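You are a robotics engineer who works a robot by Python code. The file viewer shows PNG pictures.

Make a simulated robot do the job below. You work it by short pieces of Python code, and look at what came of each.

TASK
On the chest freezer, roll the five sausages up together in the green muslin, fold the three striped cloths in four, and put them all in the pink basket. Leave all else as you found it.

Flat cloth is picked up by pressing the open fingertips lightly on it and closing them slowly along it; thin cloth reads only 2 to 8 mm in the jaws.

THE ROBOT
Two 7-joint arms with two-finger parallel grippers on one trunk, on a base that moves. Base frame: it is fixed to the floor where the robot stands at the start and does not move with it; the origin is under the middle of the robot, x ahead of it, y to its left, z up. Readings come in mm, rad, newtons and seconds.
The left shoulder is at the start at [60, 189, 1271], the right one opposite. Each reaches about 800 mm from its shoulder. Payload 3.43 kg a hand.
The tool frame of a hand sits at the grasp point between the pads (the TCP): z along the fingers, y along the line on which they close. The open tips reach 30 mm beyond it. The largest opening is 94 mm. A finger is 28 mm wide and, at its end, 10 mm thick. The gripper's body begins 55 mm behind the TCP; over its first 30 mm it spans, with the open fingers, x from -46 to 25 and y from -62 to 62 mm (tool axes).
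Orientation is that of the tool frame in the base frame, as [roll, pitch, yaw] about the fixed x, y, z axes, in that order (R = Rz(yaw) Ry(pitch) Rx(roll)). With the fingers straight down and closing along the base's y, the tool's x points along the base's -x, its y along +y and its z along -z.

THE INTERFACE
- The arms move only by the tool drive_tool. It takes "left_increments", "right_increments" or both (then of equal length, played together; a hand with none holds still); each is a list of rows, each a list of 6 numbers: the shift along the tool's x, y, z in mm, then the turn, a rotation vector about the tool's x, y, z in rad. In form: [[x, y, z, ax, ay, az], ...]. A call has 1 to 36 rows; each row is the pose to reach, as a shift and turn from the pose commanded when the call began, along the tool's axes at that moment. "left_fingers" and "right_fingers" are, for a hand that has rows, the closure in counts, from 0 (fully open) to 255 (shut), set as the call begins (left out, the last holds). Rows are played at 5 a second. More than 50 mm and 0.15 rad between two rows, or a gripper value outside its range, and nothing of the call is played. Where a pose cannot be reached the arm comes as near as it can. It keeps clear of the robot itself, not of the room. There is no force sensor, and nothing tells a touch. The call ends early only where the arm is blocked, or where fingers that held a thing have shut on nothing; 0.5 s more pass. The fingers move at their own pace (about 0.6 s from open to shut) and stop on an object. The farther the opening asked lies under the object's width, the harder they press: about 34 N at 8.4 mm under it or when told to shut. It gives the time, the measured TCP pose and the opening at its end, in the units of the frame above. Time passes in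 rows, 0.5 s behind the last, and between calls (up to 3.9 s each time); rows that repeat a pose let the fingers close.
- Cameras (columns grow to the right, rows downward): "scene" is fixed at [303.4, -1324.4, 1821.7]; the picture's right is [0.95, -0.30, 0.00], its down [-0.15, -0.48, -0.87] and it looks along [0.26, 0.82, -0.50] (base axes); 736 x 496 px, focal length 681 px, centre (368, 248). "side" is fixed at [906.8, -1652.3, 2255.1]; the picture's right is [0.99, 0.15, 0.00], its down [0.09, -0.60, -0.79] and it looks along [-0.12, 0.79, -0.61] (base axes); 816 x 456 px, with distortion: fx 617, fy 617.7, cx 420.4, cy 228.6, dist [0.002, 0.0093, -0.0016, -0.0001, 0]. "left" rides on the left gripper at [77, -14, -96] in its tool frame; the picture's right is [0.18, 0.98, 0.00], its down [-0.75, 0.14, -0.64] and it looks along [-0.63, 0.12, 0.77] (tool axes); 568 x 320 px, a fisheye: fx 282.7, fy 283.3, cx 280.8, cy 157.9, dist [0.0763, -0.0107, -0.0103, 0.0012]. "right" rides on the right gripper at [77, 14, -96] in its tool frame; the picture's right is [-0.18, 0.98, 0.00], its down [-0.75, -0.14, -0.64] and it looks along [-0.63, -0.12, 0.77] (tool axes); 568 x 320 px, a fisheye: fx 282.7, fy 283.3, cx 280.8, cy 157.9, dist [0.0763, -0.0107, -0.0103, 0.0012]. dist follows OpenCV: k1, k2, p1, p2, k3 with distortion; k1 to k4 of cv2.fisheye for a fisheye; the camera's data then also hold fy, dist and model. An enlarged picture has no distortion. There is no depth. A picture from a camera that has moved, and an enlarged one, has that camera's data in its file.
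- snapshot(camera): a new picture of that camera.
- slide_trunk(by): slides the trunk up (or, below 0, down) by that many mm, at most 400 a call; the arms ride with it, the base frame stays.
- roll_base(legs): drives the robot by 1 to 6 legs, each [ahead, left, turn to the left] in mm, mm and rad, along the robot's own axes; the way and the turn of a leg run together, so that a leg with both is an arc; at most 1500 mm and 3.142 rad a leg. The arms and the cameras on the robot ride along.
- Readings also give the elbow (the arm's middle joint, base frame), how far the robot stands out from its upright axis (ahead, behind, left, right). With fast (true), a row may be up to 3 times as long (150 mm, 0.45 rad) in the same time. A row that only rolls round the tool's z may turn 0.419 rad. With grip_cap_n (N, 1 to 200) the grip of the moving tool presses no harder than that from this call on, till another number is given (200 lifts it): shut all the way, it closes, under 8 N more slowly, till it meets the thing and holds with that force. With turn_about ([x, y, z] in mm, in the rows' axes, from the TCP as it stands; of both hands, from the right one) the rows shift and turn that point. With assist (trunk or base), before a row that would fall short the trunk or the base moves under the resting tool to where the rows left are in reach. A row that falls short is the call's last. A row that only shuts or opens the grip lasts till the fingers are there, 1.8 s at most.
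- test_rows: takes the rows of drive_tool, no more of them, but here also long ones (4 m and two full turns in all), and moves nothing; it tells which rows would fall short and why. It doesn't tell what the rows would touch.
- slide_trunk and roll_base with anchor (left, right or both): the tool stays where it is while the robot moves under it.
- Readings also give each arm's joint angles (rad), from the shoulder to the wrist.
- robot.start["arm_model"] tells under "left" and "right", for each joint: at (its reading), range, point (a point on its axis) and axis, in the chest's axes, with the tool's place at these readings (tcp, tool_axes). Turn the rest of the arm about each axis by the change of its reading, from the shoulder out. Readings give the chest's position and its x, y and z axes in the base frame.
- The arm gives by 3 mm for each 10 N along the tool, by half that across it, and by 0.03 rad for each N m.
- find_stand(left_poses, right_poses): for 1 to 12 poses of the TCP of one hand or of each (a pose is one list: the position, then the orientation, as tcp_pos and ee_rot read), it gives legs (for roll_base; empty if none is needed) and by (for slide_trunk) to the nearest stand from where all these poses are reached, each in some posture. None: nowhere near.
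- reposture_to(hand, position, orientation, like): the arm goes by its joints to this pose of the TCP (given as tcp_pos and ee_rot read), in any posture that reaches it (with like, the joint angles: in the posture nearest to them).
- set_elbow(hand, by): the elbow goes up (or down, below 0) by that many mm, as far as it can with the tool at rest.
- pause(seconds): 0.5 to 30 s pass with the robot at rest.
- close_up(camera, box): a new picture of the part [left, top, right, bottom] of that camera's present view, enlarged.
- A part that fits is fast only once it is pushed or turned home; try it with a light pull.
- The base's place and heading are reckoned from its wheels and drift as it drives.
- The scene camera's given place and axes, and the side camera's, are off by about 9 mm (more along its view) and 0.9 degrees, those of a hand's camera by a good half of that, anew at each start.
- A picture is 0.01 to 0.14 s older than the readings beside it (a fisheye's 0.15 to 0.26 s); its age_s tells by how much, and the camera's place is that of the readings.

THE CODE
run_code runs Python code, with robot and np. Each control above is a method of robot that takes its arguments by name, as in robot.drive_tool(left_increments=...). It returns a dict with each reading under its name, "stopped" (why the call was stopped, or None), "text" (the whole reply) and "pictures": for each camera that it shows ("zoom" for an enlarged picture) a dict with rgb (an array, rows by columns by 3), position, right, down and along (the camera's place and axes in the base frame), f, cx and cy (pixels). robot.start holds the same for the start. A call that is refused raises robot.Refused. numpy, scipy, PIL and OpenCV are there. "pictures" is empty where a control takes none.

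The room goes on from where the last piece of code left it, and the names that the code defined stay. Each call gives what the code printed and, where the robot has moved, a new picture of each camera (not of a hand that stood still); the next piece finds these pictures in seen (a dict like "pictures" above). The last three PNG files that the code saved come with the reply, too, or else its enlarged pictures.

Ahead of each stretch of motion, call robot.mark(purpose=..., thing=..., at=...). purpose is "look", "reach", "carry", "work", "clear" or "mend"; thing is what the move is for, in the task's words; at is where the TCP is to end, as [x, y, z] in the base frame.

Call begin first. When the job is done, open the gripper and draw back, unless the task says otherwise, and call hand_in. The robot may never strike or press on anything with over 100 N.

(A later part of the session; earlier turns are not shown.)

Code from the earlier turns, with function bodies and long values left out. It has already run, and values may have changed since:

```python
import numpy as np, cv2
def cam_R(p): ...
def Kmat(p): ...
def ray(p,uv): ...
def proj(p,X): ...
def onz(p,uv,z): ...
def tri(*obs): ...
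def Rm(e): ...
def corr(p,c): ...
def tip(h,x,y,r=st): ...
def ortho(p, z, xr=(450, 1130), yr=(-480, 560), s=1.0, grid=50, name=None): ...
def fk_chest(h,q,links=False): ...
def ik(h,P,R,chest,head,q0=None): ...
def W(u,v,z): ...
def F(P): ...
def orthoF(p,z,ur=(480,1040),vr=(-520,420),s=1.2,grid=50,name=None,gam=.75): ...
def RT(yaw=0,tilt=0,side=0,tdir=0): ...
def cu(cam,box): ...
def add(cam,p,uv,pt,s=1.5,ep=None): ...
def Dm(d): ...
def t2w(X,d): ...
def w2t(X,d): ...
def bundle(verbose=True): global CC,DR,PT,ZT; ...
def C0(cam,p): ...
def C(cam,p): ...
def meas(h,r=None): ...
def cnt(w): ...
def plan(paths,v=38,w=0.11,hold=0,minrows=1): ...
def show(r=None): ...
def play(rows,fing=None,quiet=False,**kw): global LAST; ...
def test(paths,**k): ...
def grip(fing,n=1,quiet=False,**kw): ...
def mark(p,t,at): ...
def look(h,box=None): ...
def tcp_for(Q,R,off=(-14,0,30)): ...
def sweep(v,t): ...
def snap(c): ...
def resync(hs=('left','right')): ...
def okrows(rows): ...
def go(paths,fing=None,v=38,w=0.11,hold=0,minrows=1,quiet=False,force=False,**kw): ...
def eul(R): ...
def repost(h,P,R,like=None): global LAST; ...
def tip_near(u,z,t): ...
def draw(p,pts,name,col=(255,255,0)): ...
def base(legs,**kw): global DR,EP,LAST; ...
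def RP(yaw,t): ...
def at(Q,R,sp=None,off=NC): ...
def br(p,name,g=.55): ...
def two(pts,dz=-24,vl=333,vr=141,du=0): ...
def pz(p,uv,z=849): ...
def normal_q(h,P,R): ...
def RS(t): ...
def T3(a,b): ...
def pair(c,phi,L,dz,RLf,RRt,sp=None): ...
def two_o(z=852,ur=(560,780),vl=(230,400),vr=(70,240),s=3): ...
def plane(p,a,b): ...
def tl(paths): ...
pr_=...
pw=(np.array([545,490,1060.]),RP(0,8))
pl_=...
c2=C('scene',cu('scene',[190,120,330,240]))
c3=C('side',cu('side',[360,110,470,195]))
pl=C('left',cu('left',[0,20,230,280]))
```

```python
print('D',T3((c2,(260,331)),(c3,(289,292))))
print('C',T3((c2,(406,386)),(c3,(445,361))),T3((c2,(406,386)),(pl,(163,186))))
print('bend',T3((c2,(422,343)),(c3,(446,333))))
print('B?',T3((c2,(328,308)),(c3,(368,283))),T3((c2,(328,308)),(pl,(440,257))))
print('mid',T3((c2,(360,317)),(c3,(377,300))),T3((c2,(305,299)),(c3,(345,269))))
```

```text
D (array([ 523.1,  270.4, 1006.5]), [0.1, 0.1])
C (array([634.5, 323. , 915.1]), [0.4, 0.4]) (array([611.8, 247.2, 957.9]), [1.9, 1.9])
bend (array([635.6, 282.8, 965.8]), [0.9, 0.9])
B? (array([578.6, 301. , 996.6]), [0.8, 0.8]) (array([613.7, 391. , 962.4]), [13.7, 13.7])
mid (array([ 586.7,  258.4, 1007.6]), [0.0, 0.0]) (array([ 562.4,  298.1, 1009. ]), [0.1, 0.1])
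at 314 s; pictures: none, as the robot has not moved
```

```python
pr_=[at(np.array([548,302,1122.]),RT(55,20,tdir=50),20),at(np.array([572,285,1106.]),RT(55,20,tdir=50),18),at(np.array([618,253,1090.]),RT(55,20,tdir=46),22),at(np.array([682,208,1025.]),RT(55,20,tdir=40),28),at(np.array([750,162,945.]),RT(55,22,tdir=33),28),at(np.array([812,122,880.]),RT(55,24,tdir=27),26)]
pl_=[pw,pw,pw,(np.array([552,470,1040.]),RP(0,10)),(np.array([570,430,1000.]),RP(0,12)),(np.array([580,395,975.]),RP(0,15))]
mark('mend','red striped cloth',pr_[-1][0])
go({'left':pl_,'right':pr_})
c2=C('scene',cu('scene',[235,180,385,281])); br(c2,'o2.png')
c3=C('side',cu('side',[385,170,490,232])); br(c3,'o3.png')
pl=snap('left'); orthoF(pl,851,ur=(540,840),vr=(90,390),s=3,grid=20,name='o1.png')
```

```text
left F [580.5 395.6 974.7] cmd-err [ 0.5  0.6 -0.3] rot [-0.007, 0.004, 0.004] w 33.9 q [0.48, -0.04, 1.49, 1.39, 1.06, 0.14, -1.52]
right F [808.4 127.1 912.8] cmd-err [ 0.2 -0.3  0.4] rot [0.003, 0.0, 0.001] w 9.3 q [-0.41, 1.3, 0.09, 1.21, 0.23, 0.12, -0.77]
t 318.2 stopped None chest z 1279.0
at 318 s; pictures: scene, right, left, side, o2.png, o3.png, o1.png
```

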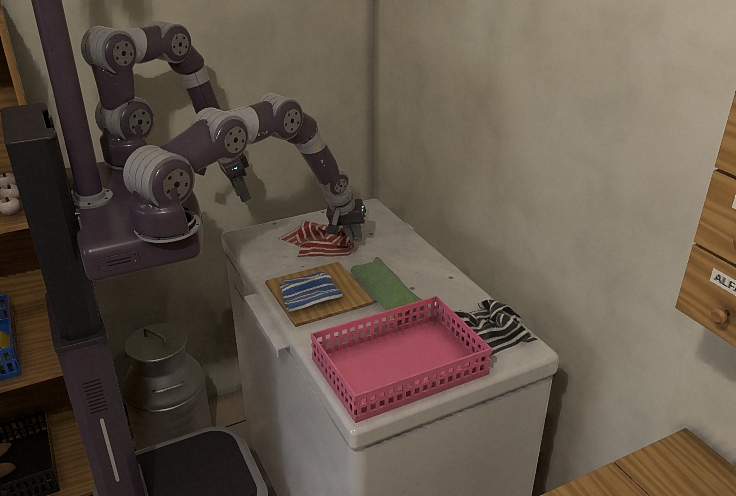

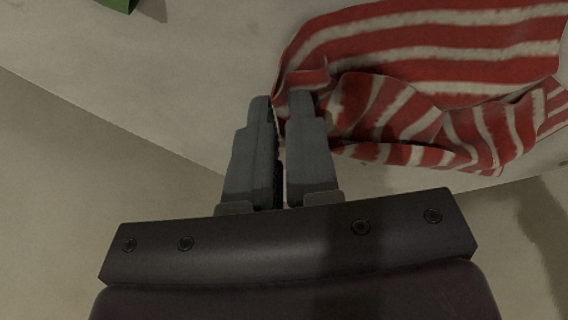

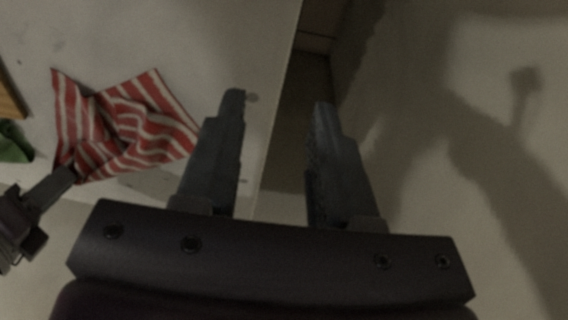

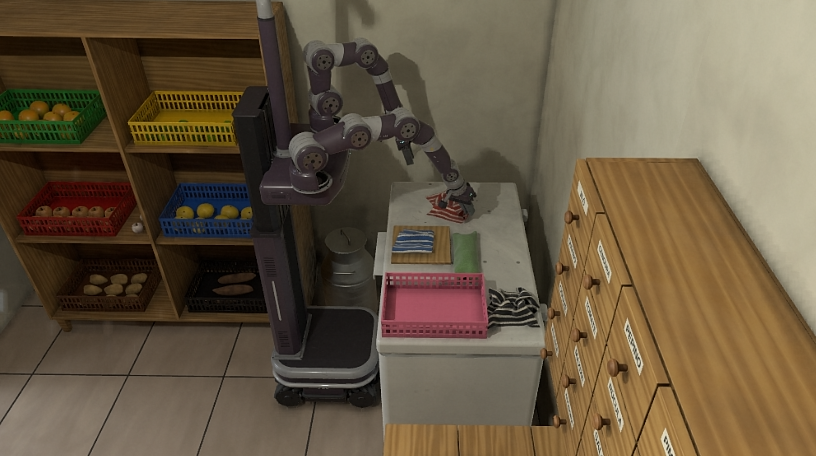

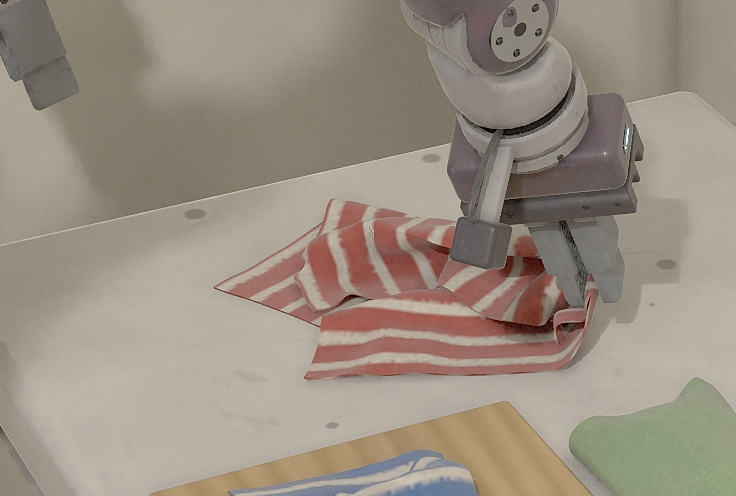

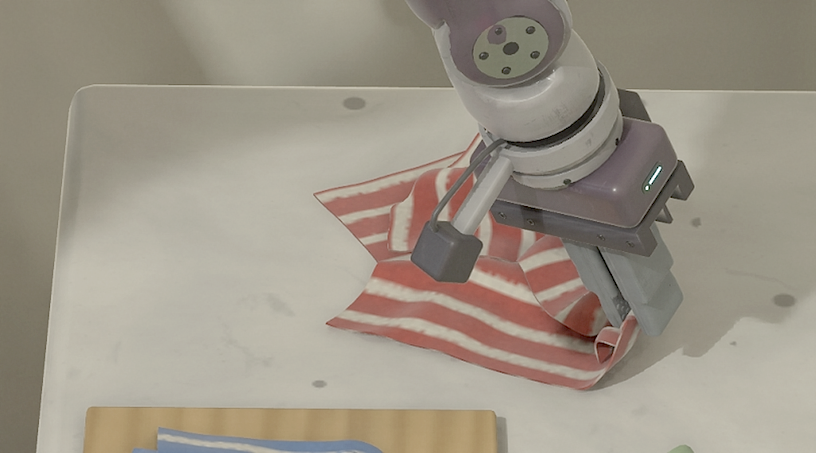

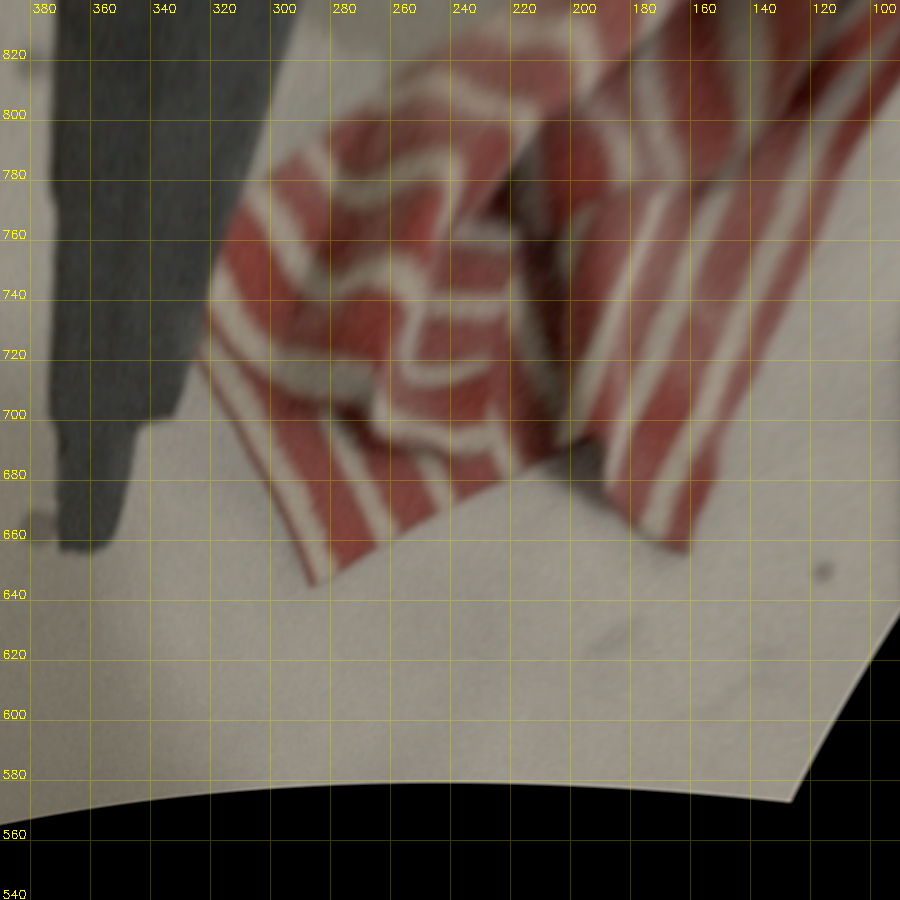

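```python
print('C',T3((c2,(214,288)),(c3,(314,193))),'D',T3((c2,(304,379)),(c3,(326,324))))
print('B-edge',T3((c2,(296,277)),(c3,(391,207))),T3((c2,(322,312)),(c3,(390,250))))
def corner_pose(P,ang,hand,e0=28,n0=9,t=20,z=845):
    # ang: azimuth of the top hem from the corner toward the other corner
    e=np.array([np.cos(np.radians(ang)),np.sin(np.radians(ang)),0])
    yaw=ang+90 if hand=='left' else ang-90
    n=np.array([np.cos(np.radians(yaw)),np.sin(np.radians(yaw)),0])
    return np.array([P[0],P[1],z])+e*e0+n*n0, RP(yaw,t)
Q,RC=corner_pose((645,286),-60,'left',t=22)
mark('reach','red striped cloth',at(Q,RC)[0])
go({'left':[(np.array([630,320,945.]),RP(15,18)),at(Q+[0,0,34],RC,25)]},fing={'left':32})
pl=C('left',cu('left',[150,0,430,210])); br(pl,'o2.png')
orthoF(pl,849,ur=(620,740),vr=(200,330),s=6,grid=20,name='o1.png')
```

```text
C (array([646.1, 291.6, 845.7]), [0.4, 0.4]) D (array([653.5, 167.2, 848.2]), [0.0, 0.0])
B-edge (array([688. , 265.4, 855.3]), [0.1, 0.1]) (array([687.6, 225.4, 853.6]), [1.2, 1.2])
left F [668.3 266.4 912.2] cmd-err [ 0.  -0.7  0.1] rot [-0.003, 0.003, -0.005] w 31.0 q [-0.14, 0.36, 1.5, 0.98, 1.58, -0.23, -0.96]
right F [808.1 127.  913. ] cmd-err [-0.1 -0.4  0.6] rot [0.004, 0.001, 0.001] w 9.3 q [-0.41, 1.3, 0.09, 1.21, 0.23, 0.12, -0.77]
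t 320.0 stopped None chest z 1278.9
at 320 s; pictures: scene, left, side, o2.png, o1.png
```

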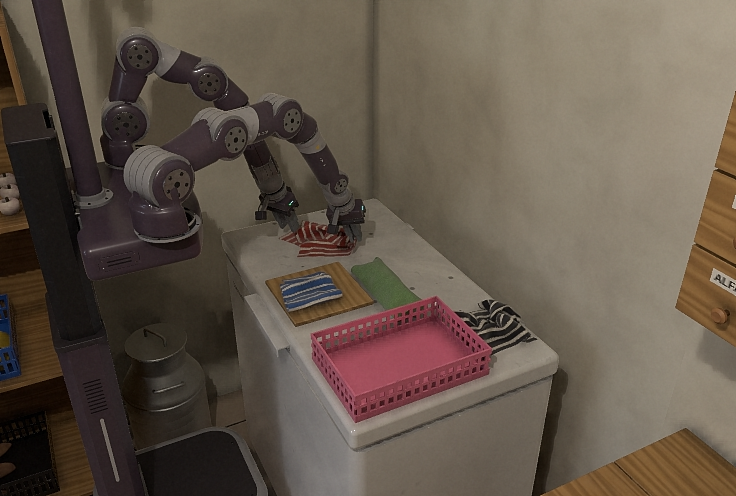

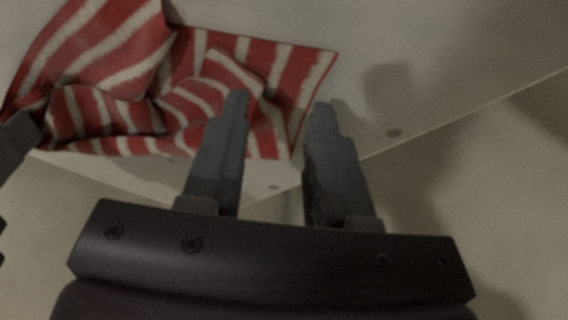

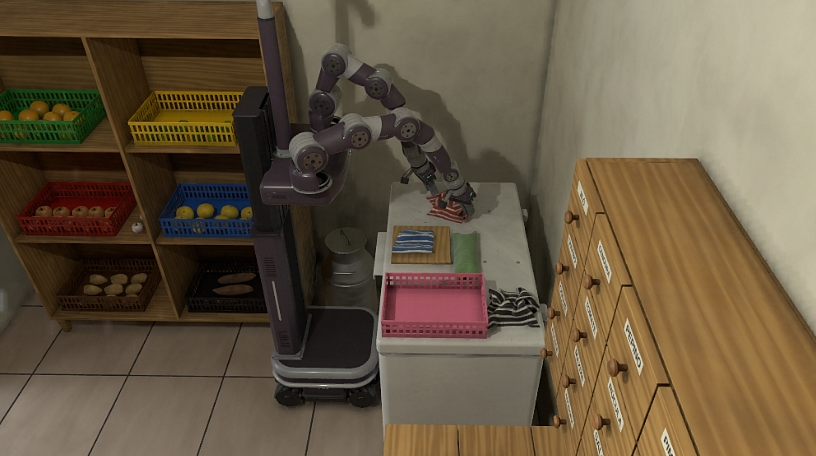

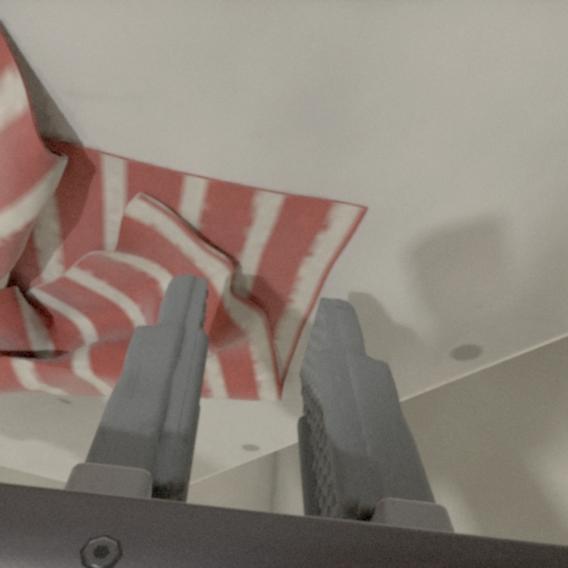

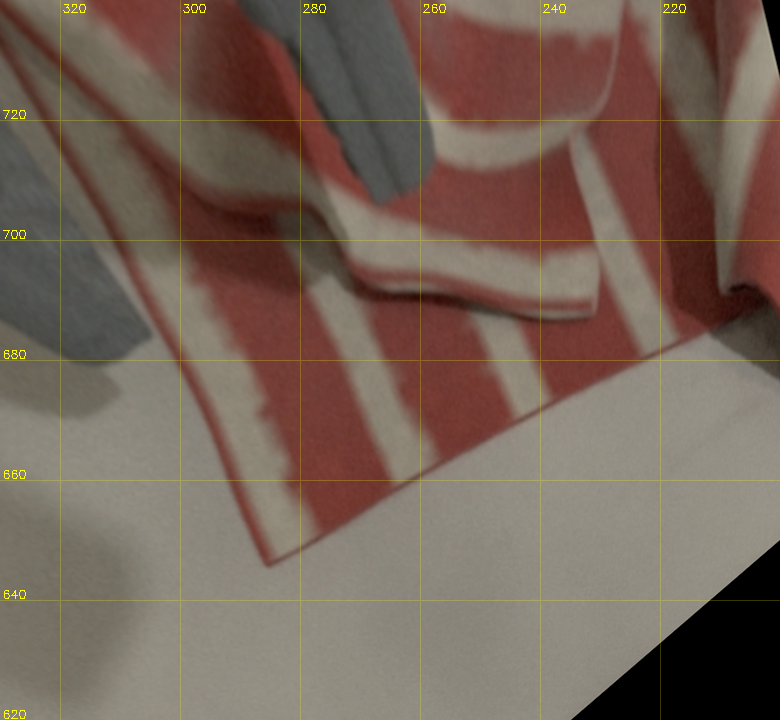

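```python
Q,RC=corner_pose((646,285.5),-60.5,'left',e0=26,n0=5.5,t=20,z=844.8)
mark('reach','red striped cloth',at(Q,RC)[0])
go({'left':[at(Q+[0,0,10],RC,16),at(Q,RC,7)]})
go({'left':[at(Q,RC)]},fing={'left':0},grip_cap_n=16,hold=4)
pl=C('left',cu('left',[170,10,400,190])); br(pl,'o1.png')
c2=C('scene',cu('scene',[260,200,370,274])); br(c2,'o2.png')
```

```text
left F [666.8 266.4 881. ] cmd-err [ 0.7 -0.6  3.2] rot [0.0, -0.001, -0.004] w 31.0 q [-0.12, 0.5, 1.48, 0.88, 1.56, -0.21, -0.95]
right F [807.9 127.1 913.1] cmd-err [-0.3 -0.4  0.7] rot [0.005, -0.001, 0.001] w 9.3 q [-0.41, 1.3, 0.09, 1.21, 0.23, 0.12, -0.77]
t 321.1 stopped None chest z 1279.3
left F [667.  266.6 881. ] cmd-err [ 0.9 -0.4  3.2] rot [-0.008, -0.002, -0.003] w 2.6 q [-0.12, 0.49, 1.48, 0.88, 1.55, -0.2, -0.95]
right F [808.2 126.8 912.9] cmd-err [-0.1 -0.6  0.5] rot [0.004, 0.001, 0.001] w 9.3 q [-0.41, 1.3, 0.09, 1.21, 0.23, 0.12, -0.77]
t 324.1 stopped None chest z 1279.1
at 324 s; pictures: scene, left, side, o1.png, o2.png
```

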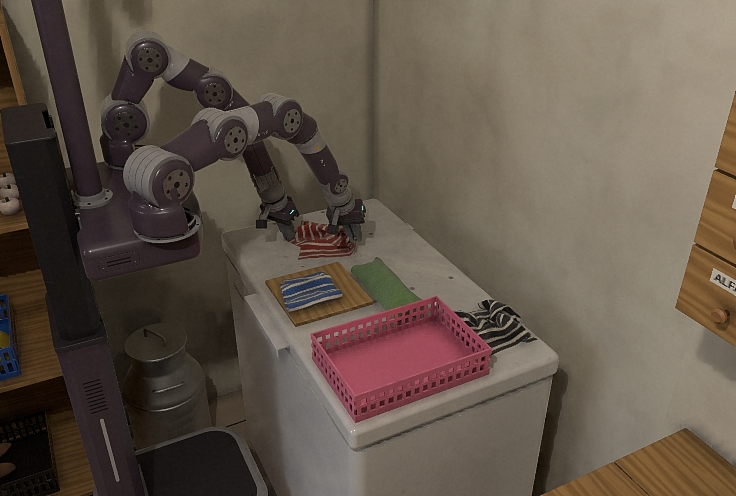

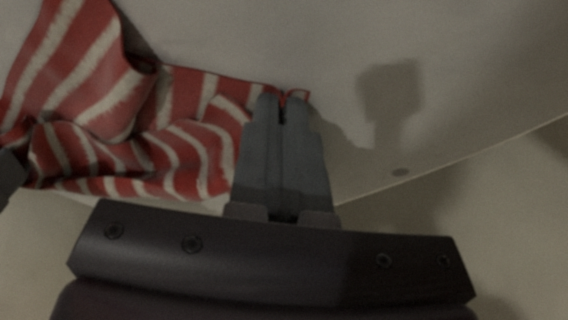

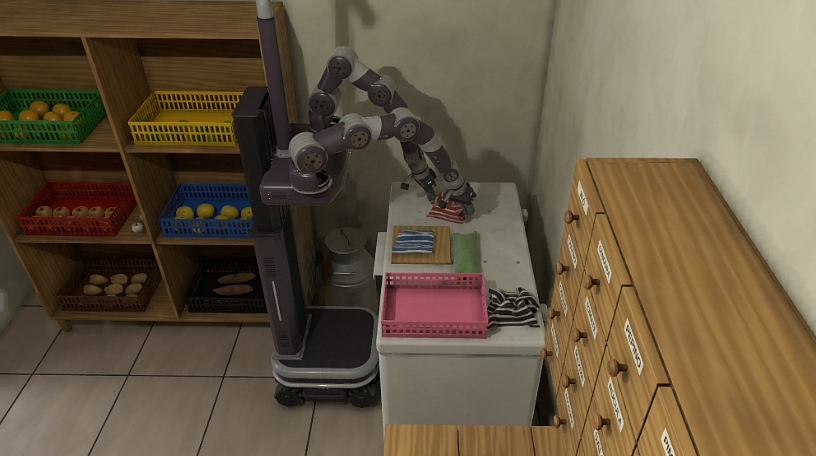

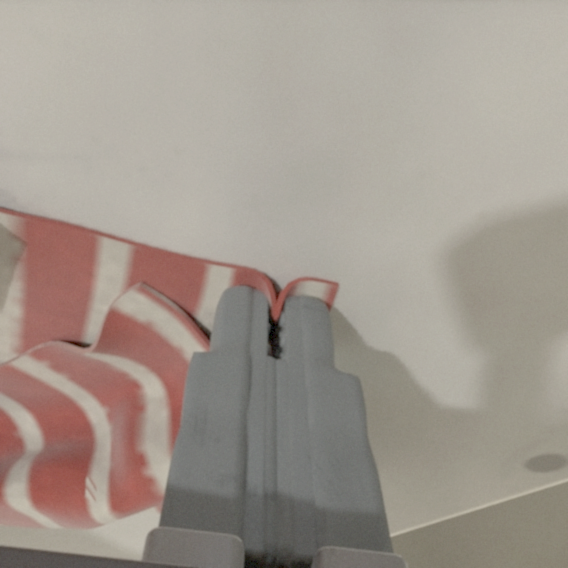

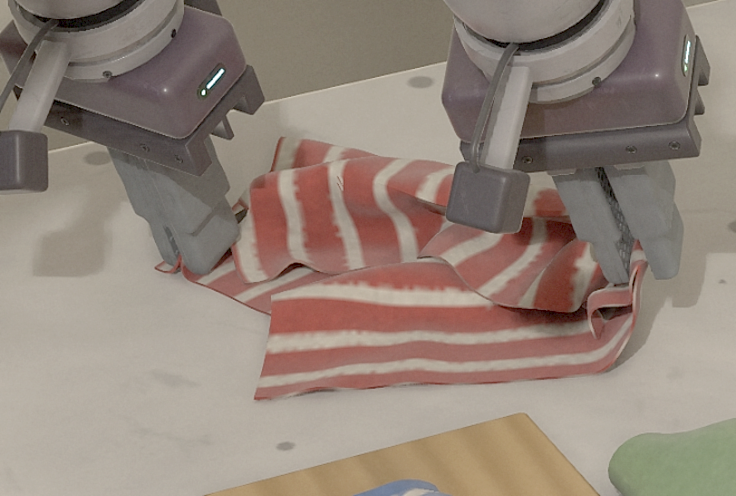

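```python
pC=np.array([672,368,862.])
mark('mend','red striped cloth',at(pC,RP(0,16))[0])
go({'left':[at(np.array([660,285,860.]),RP(24,19),14),at(pC,RP(0,16),22)],'right':[at(np.array([810,123,874.]),RT(55,24,tdir=27),14),at(np.array([802,128,864.]),RT(55,22,tdir=27),14)]},grip_cap_n=28)
c2=C('scene',cu('scene',[250,195,380,283])); br(c2,'o2.png')
c3=C('side',cu('side',[395,175,490,232])); br(c3,'o3.png')
orthoF(c2,850,ur=(600,840),vr=(90,390),s=3,grid=20,name='o1.png')
```

```text
left F [678.1 367.7 894.2] cmd-err [ 0.9 -0.3 -0.5] rot [-0.002, 0.003, 0.003] w 2.2 q [0.28, 0.56, 1.26, 1.01, 1.08, 0.09, -1.35]
right F [799.4 134.6 897. ] cmd-err [0.2 0.6 0.6] rot [0.001, -0.002, 0.001] w 9.3 q [-0.44, 1.36, 0.06, 1.19, 0.1, 0.15, -0.62]
t 326.0 stopped None chest z 1278.9
at 326 s; pictures: scene, right, left, side, o2.png, o3.png, o1.png
```

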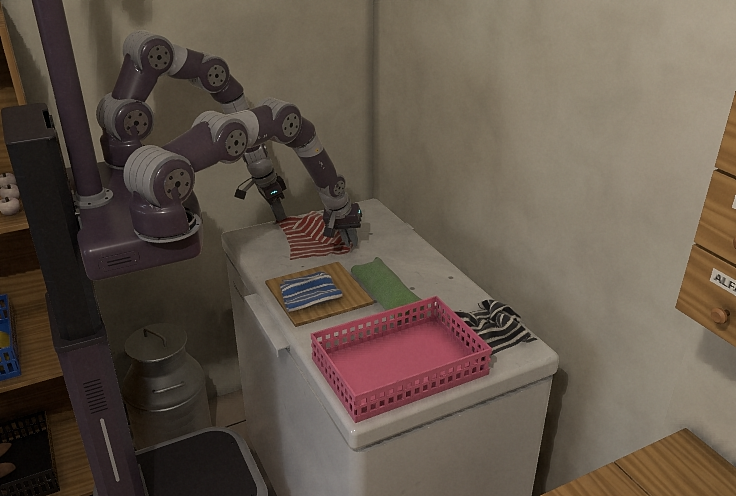

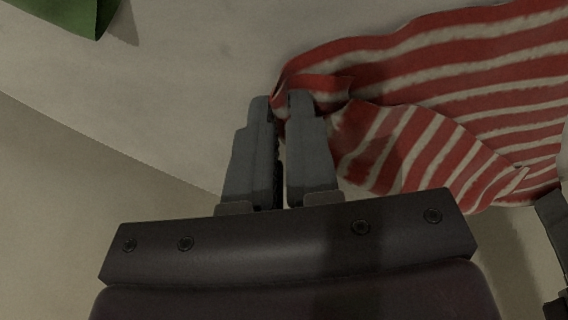

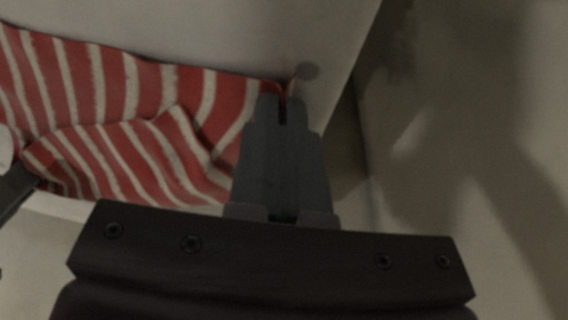

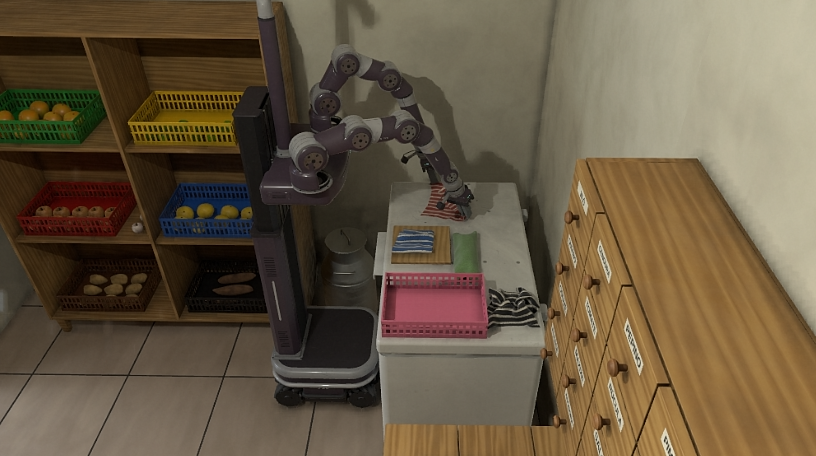

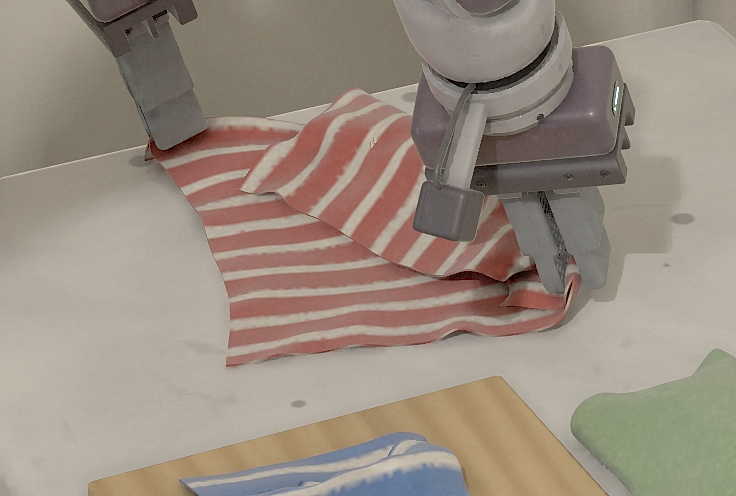

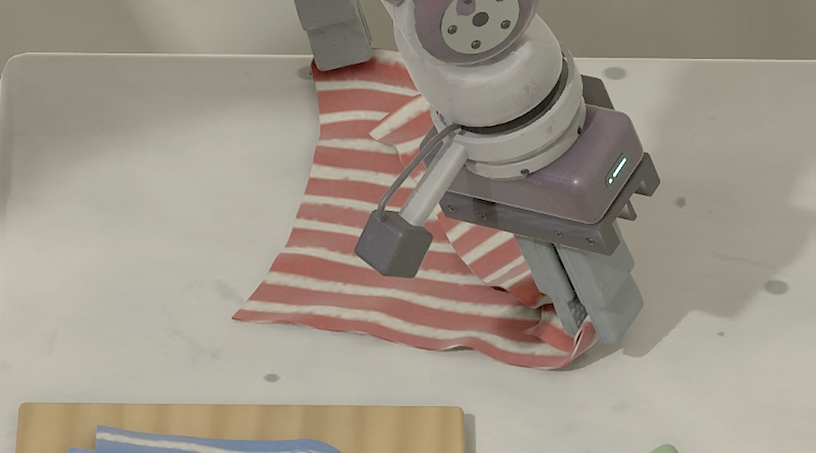

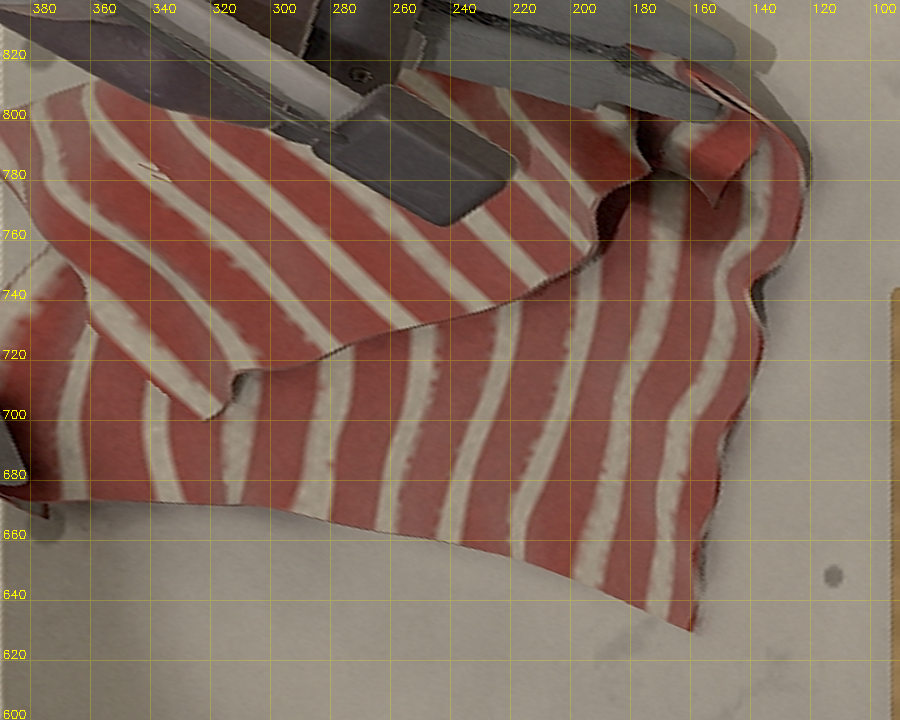

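```python
QD,RDd=corner_pose((630,160),68,'right',e0=27,n0=7,t=18)
mark('reach','red striped cloth',at(QD,RDd)[0])
go({'right':[at(np.array([802,128,866.]),RT(55,22,tdir=27),4),at(np.array([792,128,912.]),RT(50,20,tdir=27),24),at(np.array([700,160,915.]),RT(10,16,tdir=10)),at(QD+[0,0,30],RDd,22)]},fing={'right':34},w=0.14)
pr=C('right',cu('right',[150,0,430,210])); br(pr,'o2.png')
orthoF(pr,849,ur=(600,720),vr=(130,260),s=6,grid=20,name='o1.png')
```

```text
left F [677.3 368.  894. ] cmd-err [ 0.1 -0.  -0.7] rot [-0.002, 0.003, 0.005] w 2.2 q [0.28, 0.56, 1.26, 1.01, 1.08, 0.08, -1.34]
right F [650.1 181.1 908.5] cmd-err [-0.3  0.2  0.6] rot [-0.004, -0.001, 0.0] w 34.2 q [-0.8, 1.01, 0.5, 1.23, -0.83, 0.4, 1.95]
t 329.3 stopped None chest z 1279.0
at 329 s; pictures: scene, right, side, o2.png, o1.png
```

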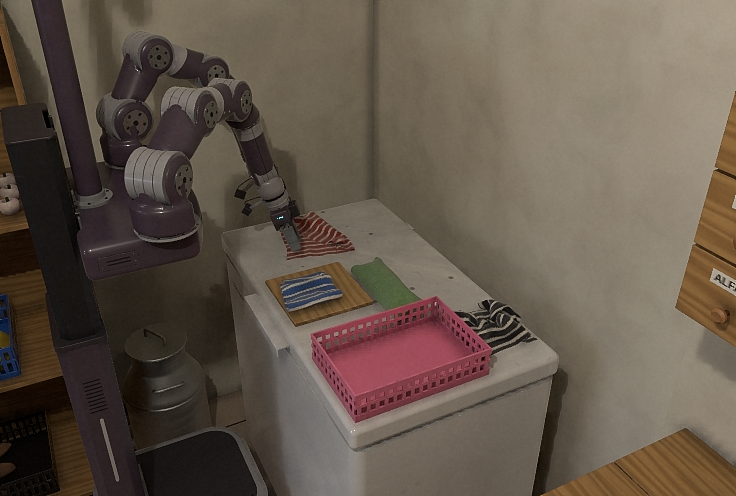

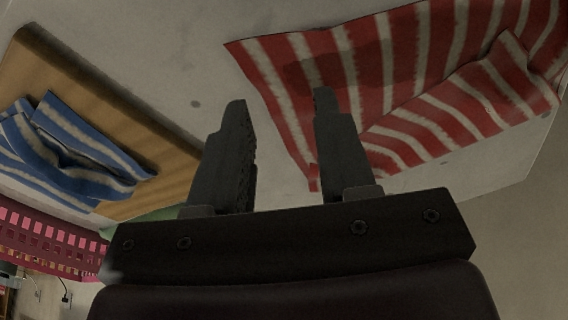

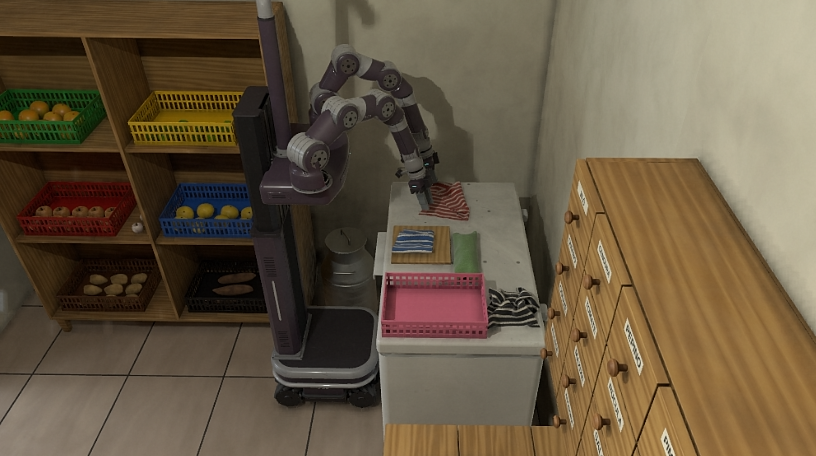

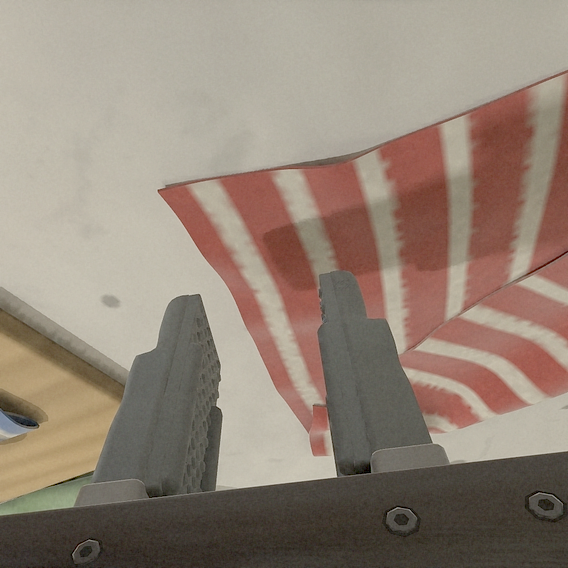

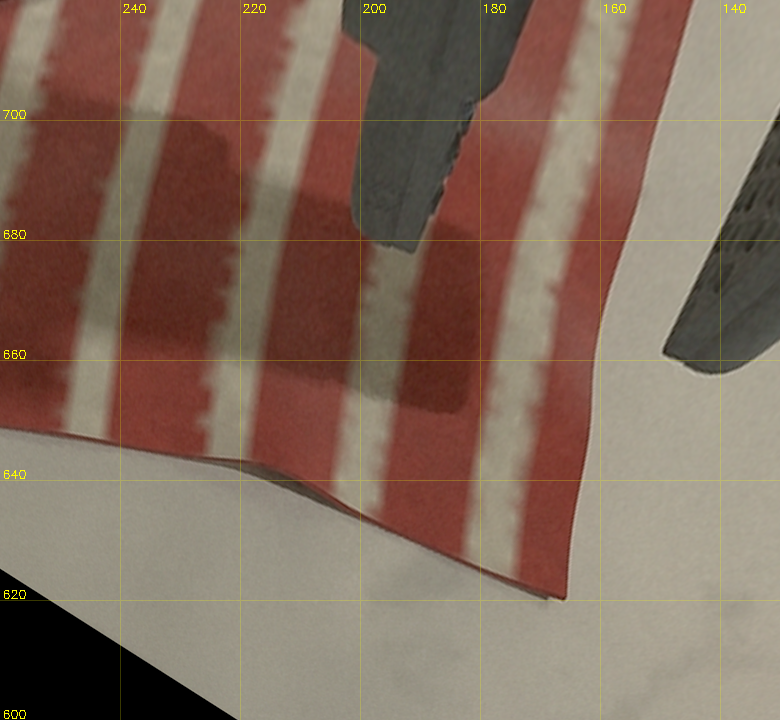

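```python
QD,RDd=corner_pose((620,166),69,'right',e0=28,n0=7,t=18,z=845.8)
mark('reach','red striped cloth',at(QD,RDd)[0])
go({'right':[at(QD+[0,0,10],RDd,16),at(QD,RDd,7)]})
go({'right':[at(QD,RDd)]},fing={'right':0},grip_cap_n=16,hold=4)
pr=C('right',cu('right',[170,10,400,190])); br(pr,'o1.png')
print(QD, np.linalg.norm(QD+[0,0,4]-pC))
```

```text
left F [676.7 367.8 894.3] cmd-err [-0.5 -0.2 -0.4] rot [-0.0, 0.003, 0.005] w 2.2 q [0.28, 0.56, 1.26, 1.01, 1.08, 0.08, -1.34]
right F [640.2 188.3 882.5] cmd-err [-0.1  0.1  3.8] rot [0.0, -0.004, -0.002] w 34.2 q [-0.83, 1.07, 0.53, 1.16, -0.87, 0.39, 2.01]
t 330.5 stopped None chest z 1279.3
left F [676.4 366.9 894.1] cmd-err [-0.7 -1.1 -0.6] rot [-0.005, 0.005, 0.002] w 2.2 q [0.28, 0.57, 1.26, 1.01, 1.08, 0.09, -1.34]
right F [641.2 189.8 882.5] cmd-err [0.9 1.6 3.8] rot [0.005, -0.002, -0.001] w 2.6 q [-0.83, 1.08, 0.52, 1.16, -0.85, 0.39, 1.99]
t 333.4 stopped None chest z 1279.1
[636.6 189.6 845.8] 182.26197836414454
at 333 s; pictures: scene, right, side, o1.png
```

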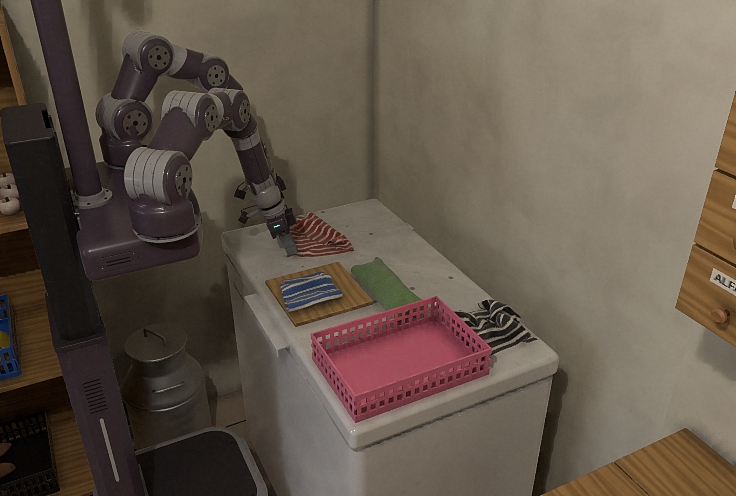

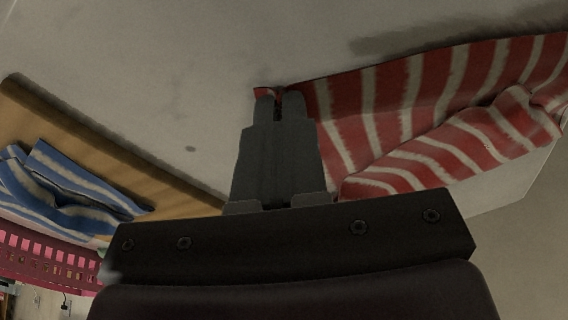

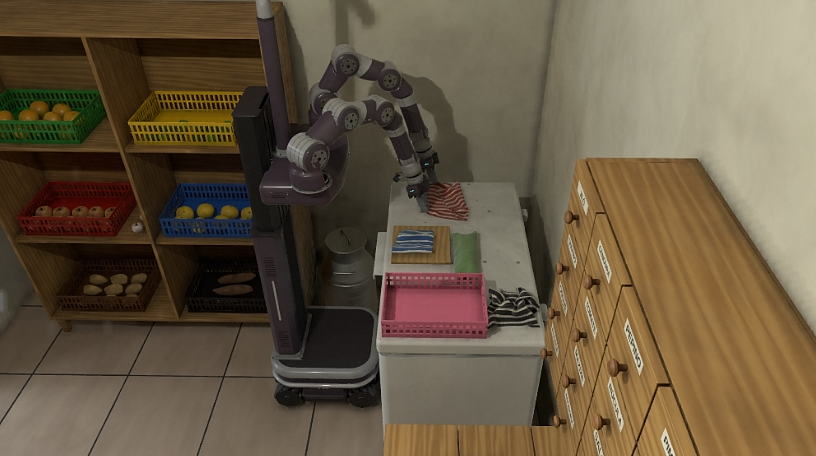

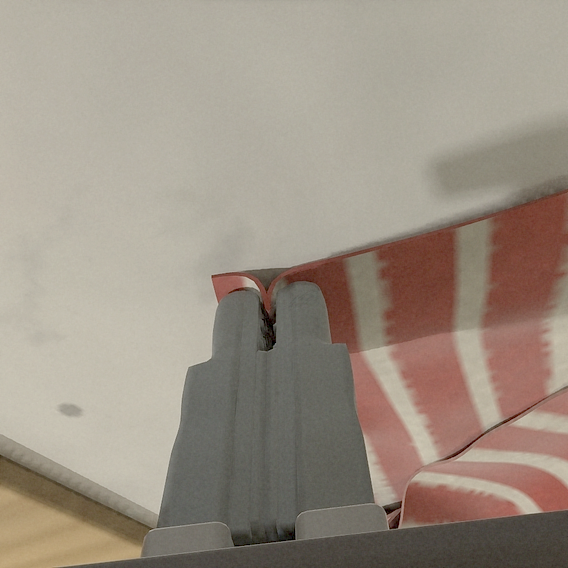

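```python
wp=[pair((652,277,885),80,175,-6,RP(-4,16),RP(-16,17),18),
    pair((630,262,1000),85,174,0,RP(-2,12),RP(-7,12),32),
    pair((575,243,1110),89,174,0,RP(0,5),RP(0,6),30),
    pair((552,240,1120),90,174,0,RP(0,2),RP(0,3),14)]
paths={'left':[w[0] for w in wp],'right':[w[1] for w in wp]}
mark('work','red striped cloth',wp[-1][0][0])
go(paths,grip_cap_n=28,hold=2)
c2=C('scene',cu('scene',[200,140,320,265])); br(c2,'o2.png')
c3=C('side',cu('side',[370,125,460,215])); br(c3,'o3.png')
pr=C('right',cu('right',[230,0,568,130])); br(pr,'o1.png')
```

```text
left F [ 565.2  327.8 1150.9] cmd-err [0.3 0.8 0.4] rot [-0.004, -0.002, -0.002] w 2.2 q [0.21, 0.3, -0.07, 2.43, 0.02, 0.46, -0.23]
right F [ 564.4  152.7 1151. ] cmd-err [ 0.  -0.3  0.3] rot [0.002, -0.004, 0.001] w 2.2 q [-0.78, 0.35, 0.23, 1.87, -0.06, 0.65, 0.82]
t 336.6 stopped None chest z 1279.1
at 337 s; pictures: scene, right, left, side, o2.png, o3.png, o1.png
```

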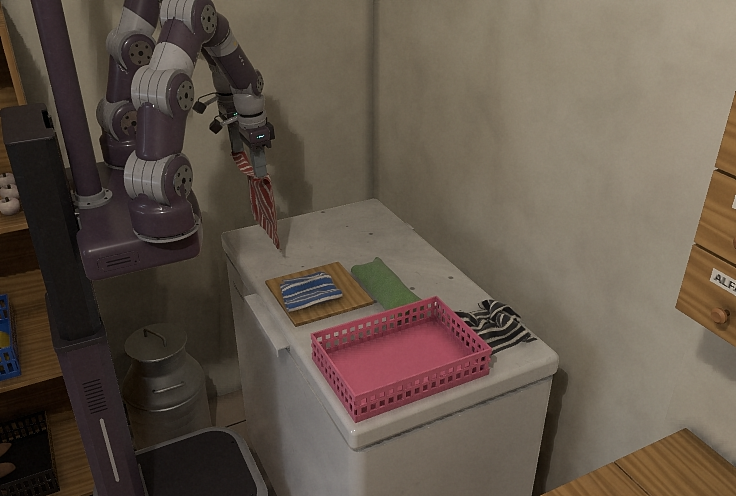

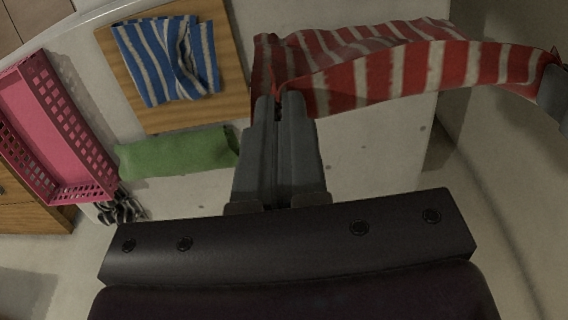

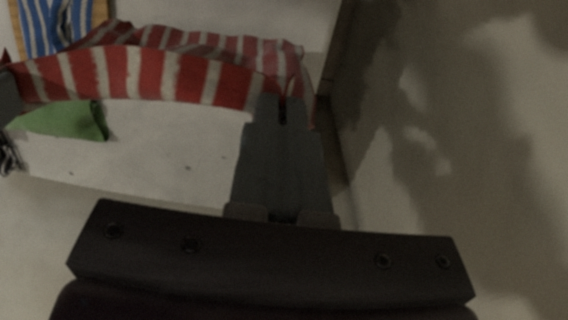

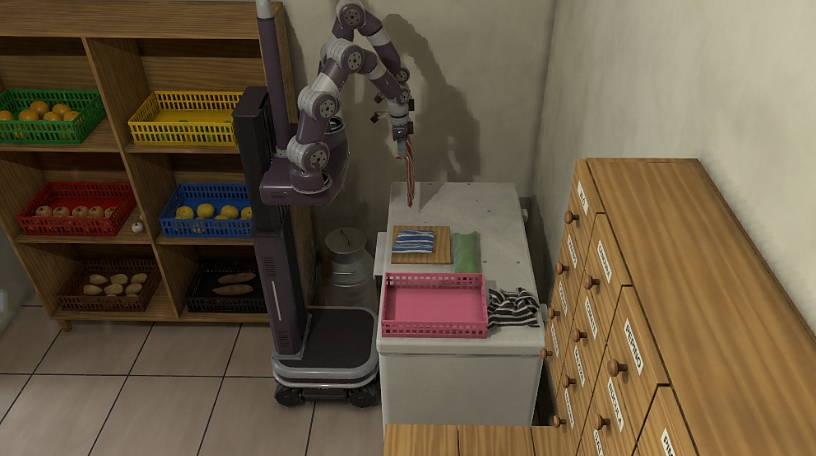

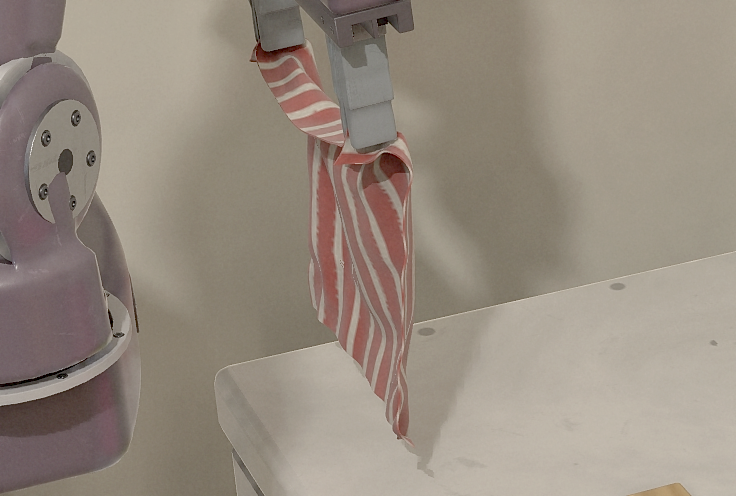

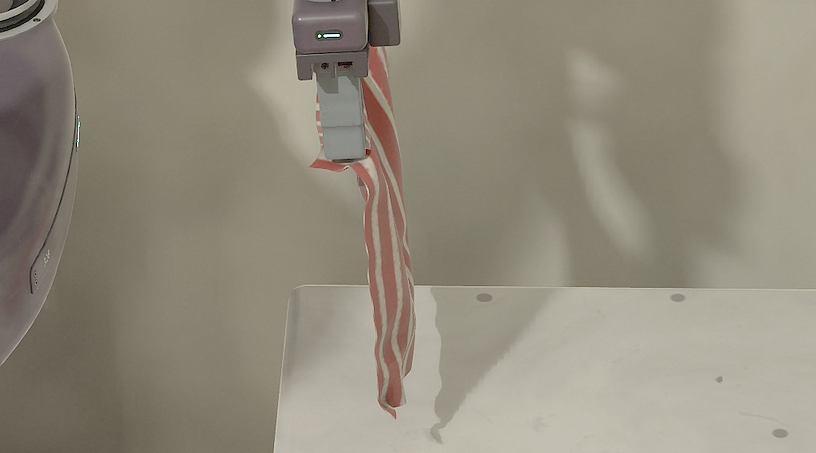

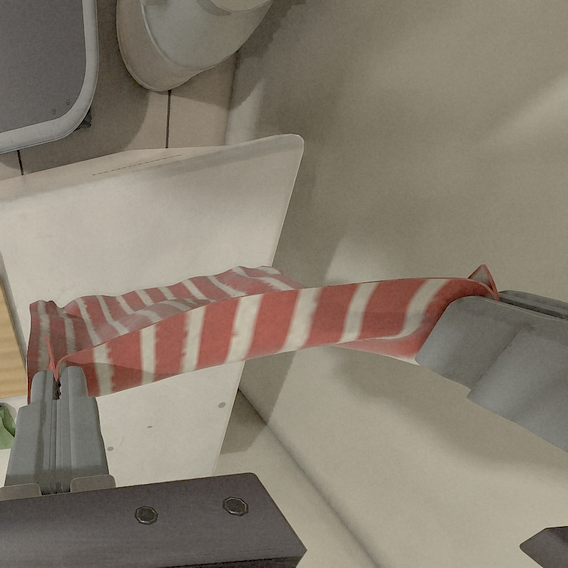

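```python
A_=T3((c2,(412,447)),(c3,(396,419))); print('A',A_, T3((c2,(318,320)),(pr,(240,268))))
zt0=1120-(A_[0][2]-848)-6
print(zt0)
Lp=[(558,zt0,2),(594,zt0-22,4),(646,zt0-66,9),(696,zt0-108,14)]
paths={'left':[at(np.array([u,327,z]),RP(0,t),22) for u,z,t in Lp],'right':[at(np.array([u,153,z]),RP(0,t+3),22) for u,z,t in Lp]}
mark('work','red striped cloth',paths['left'][-1][0])
go(paths)
c2=C('scene',cu('scene',[235,180,375,275])); br(c2,'o2.png')
c3=C('side',cu('side',[385,165,485,230])); br(c3,'o3.png')
orthoF(c3,849,ur=(540,800),vr=(80,400),s=3,grid=20,name='o1.png')
```

```text
A (array([598.5, 216.5, 846.5]), [4.6, 4.6]) (array([583.9, 338.7, 901.3]), [10.8, 10.8])
1115.5
left F [ 702.9  327.  1039.8] cmd-err [ 0.6 -0.  -0.2] rot [-0.003, 0.0, 0.005] w 2.2 q [0.15, 0.73, 0.06, 2.01, 0.39, 0.1, -0.53]
right F [ 700.5  152.7 1041.1] cmd-err [-0.1 -0.3  0.8] rot [-0.002, 0.004, 0.0] w 2.2 q [-0.64, 0.73, 0.32, 1.52, -0.5, 0.37, 1.08]
t 339.6 stopped None chest z 1279.3
at 340 s; pictures: scene, right, left, side, o2.png, o3.png, o1.png
```

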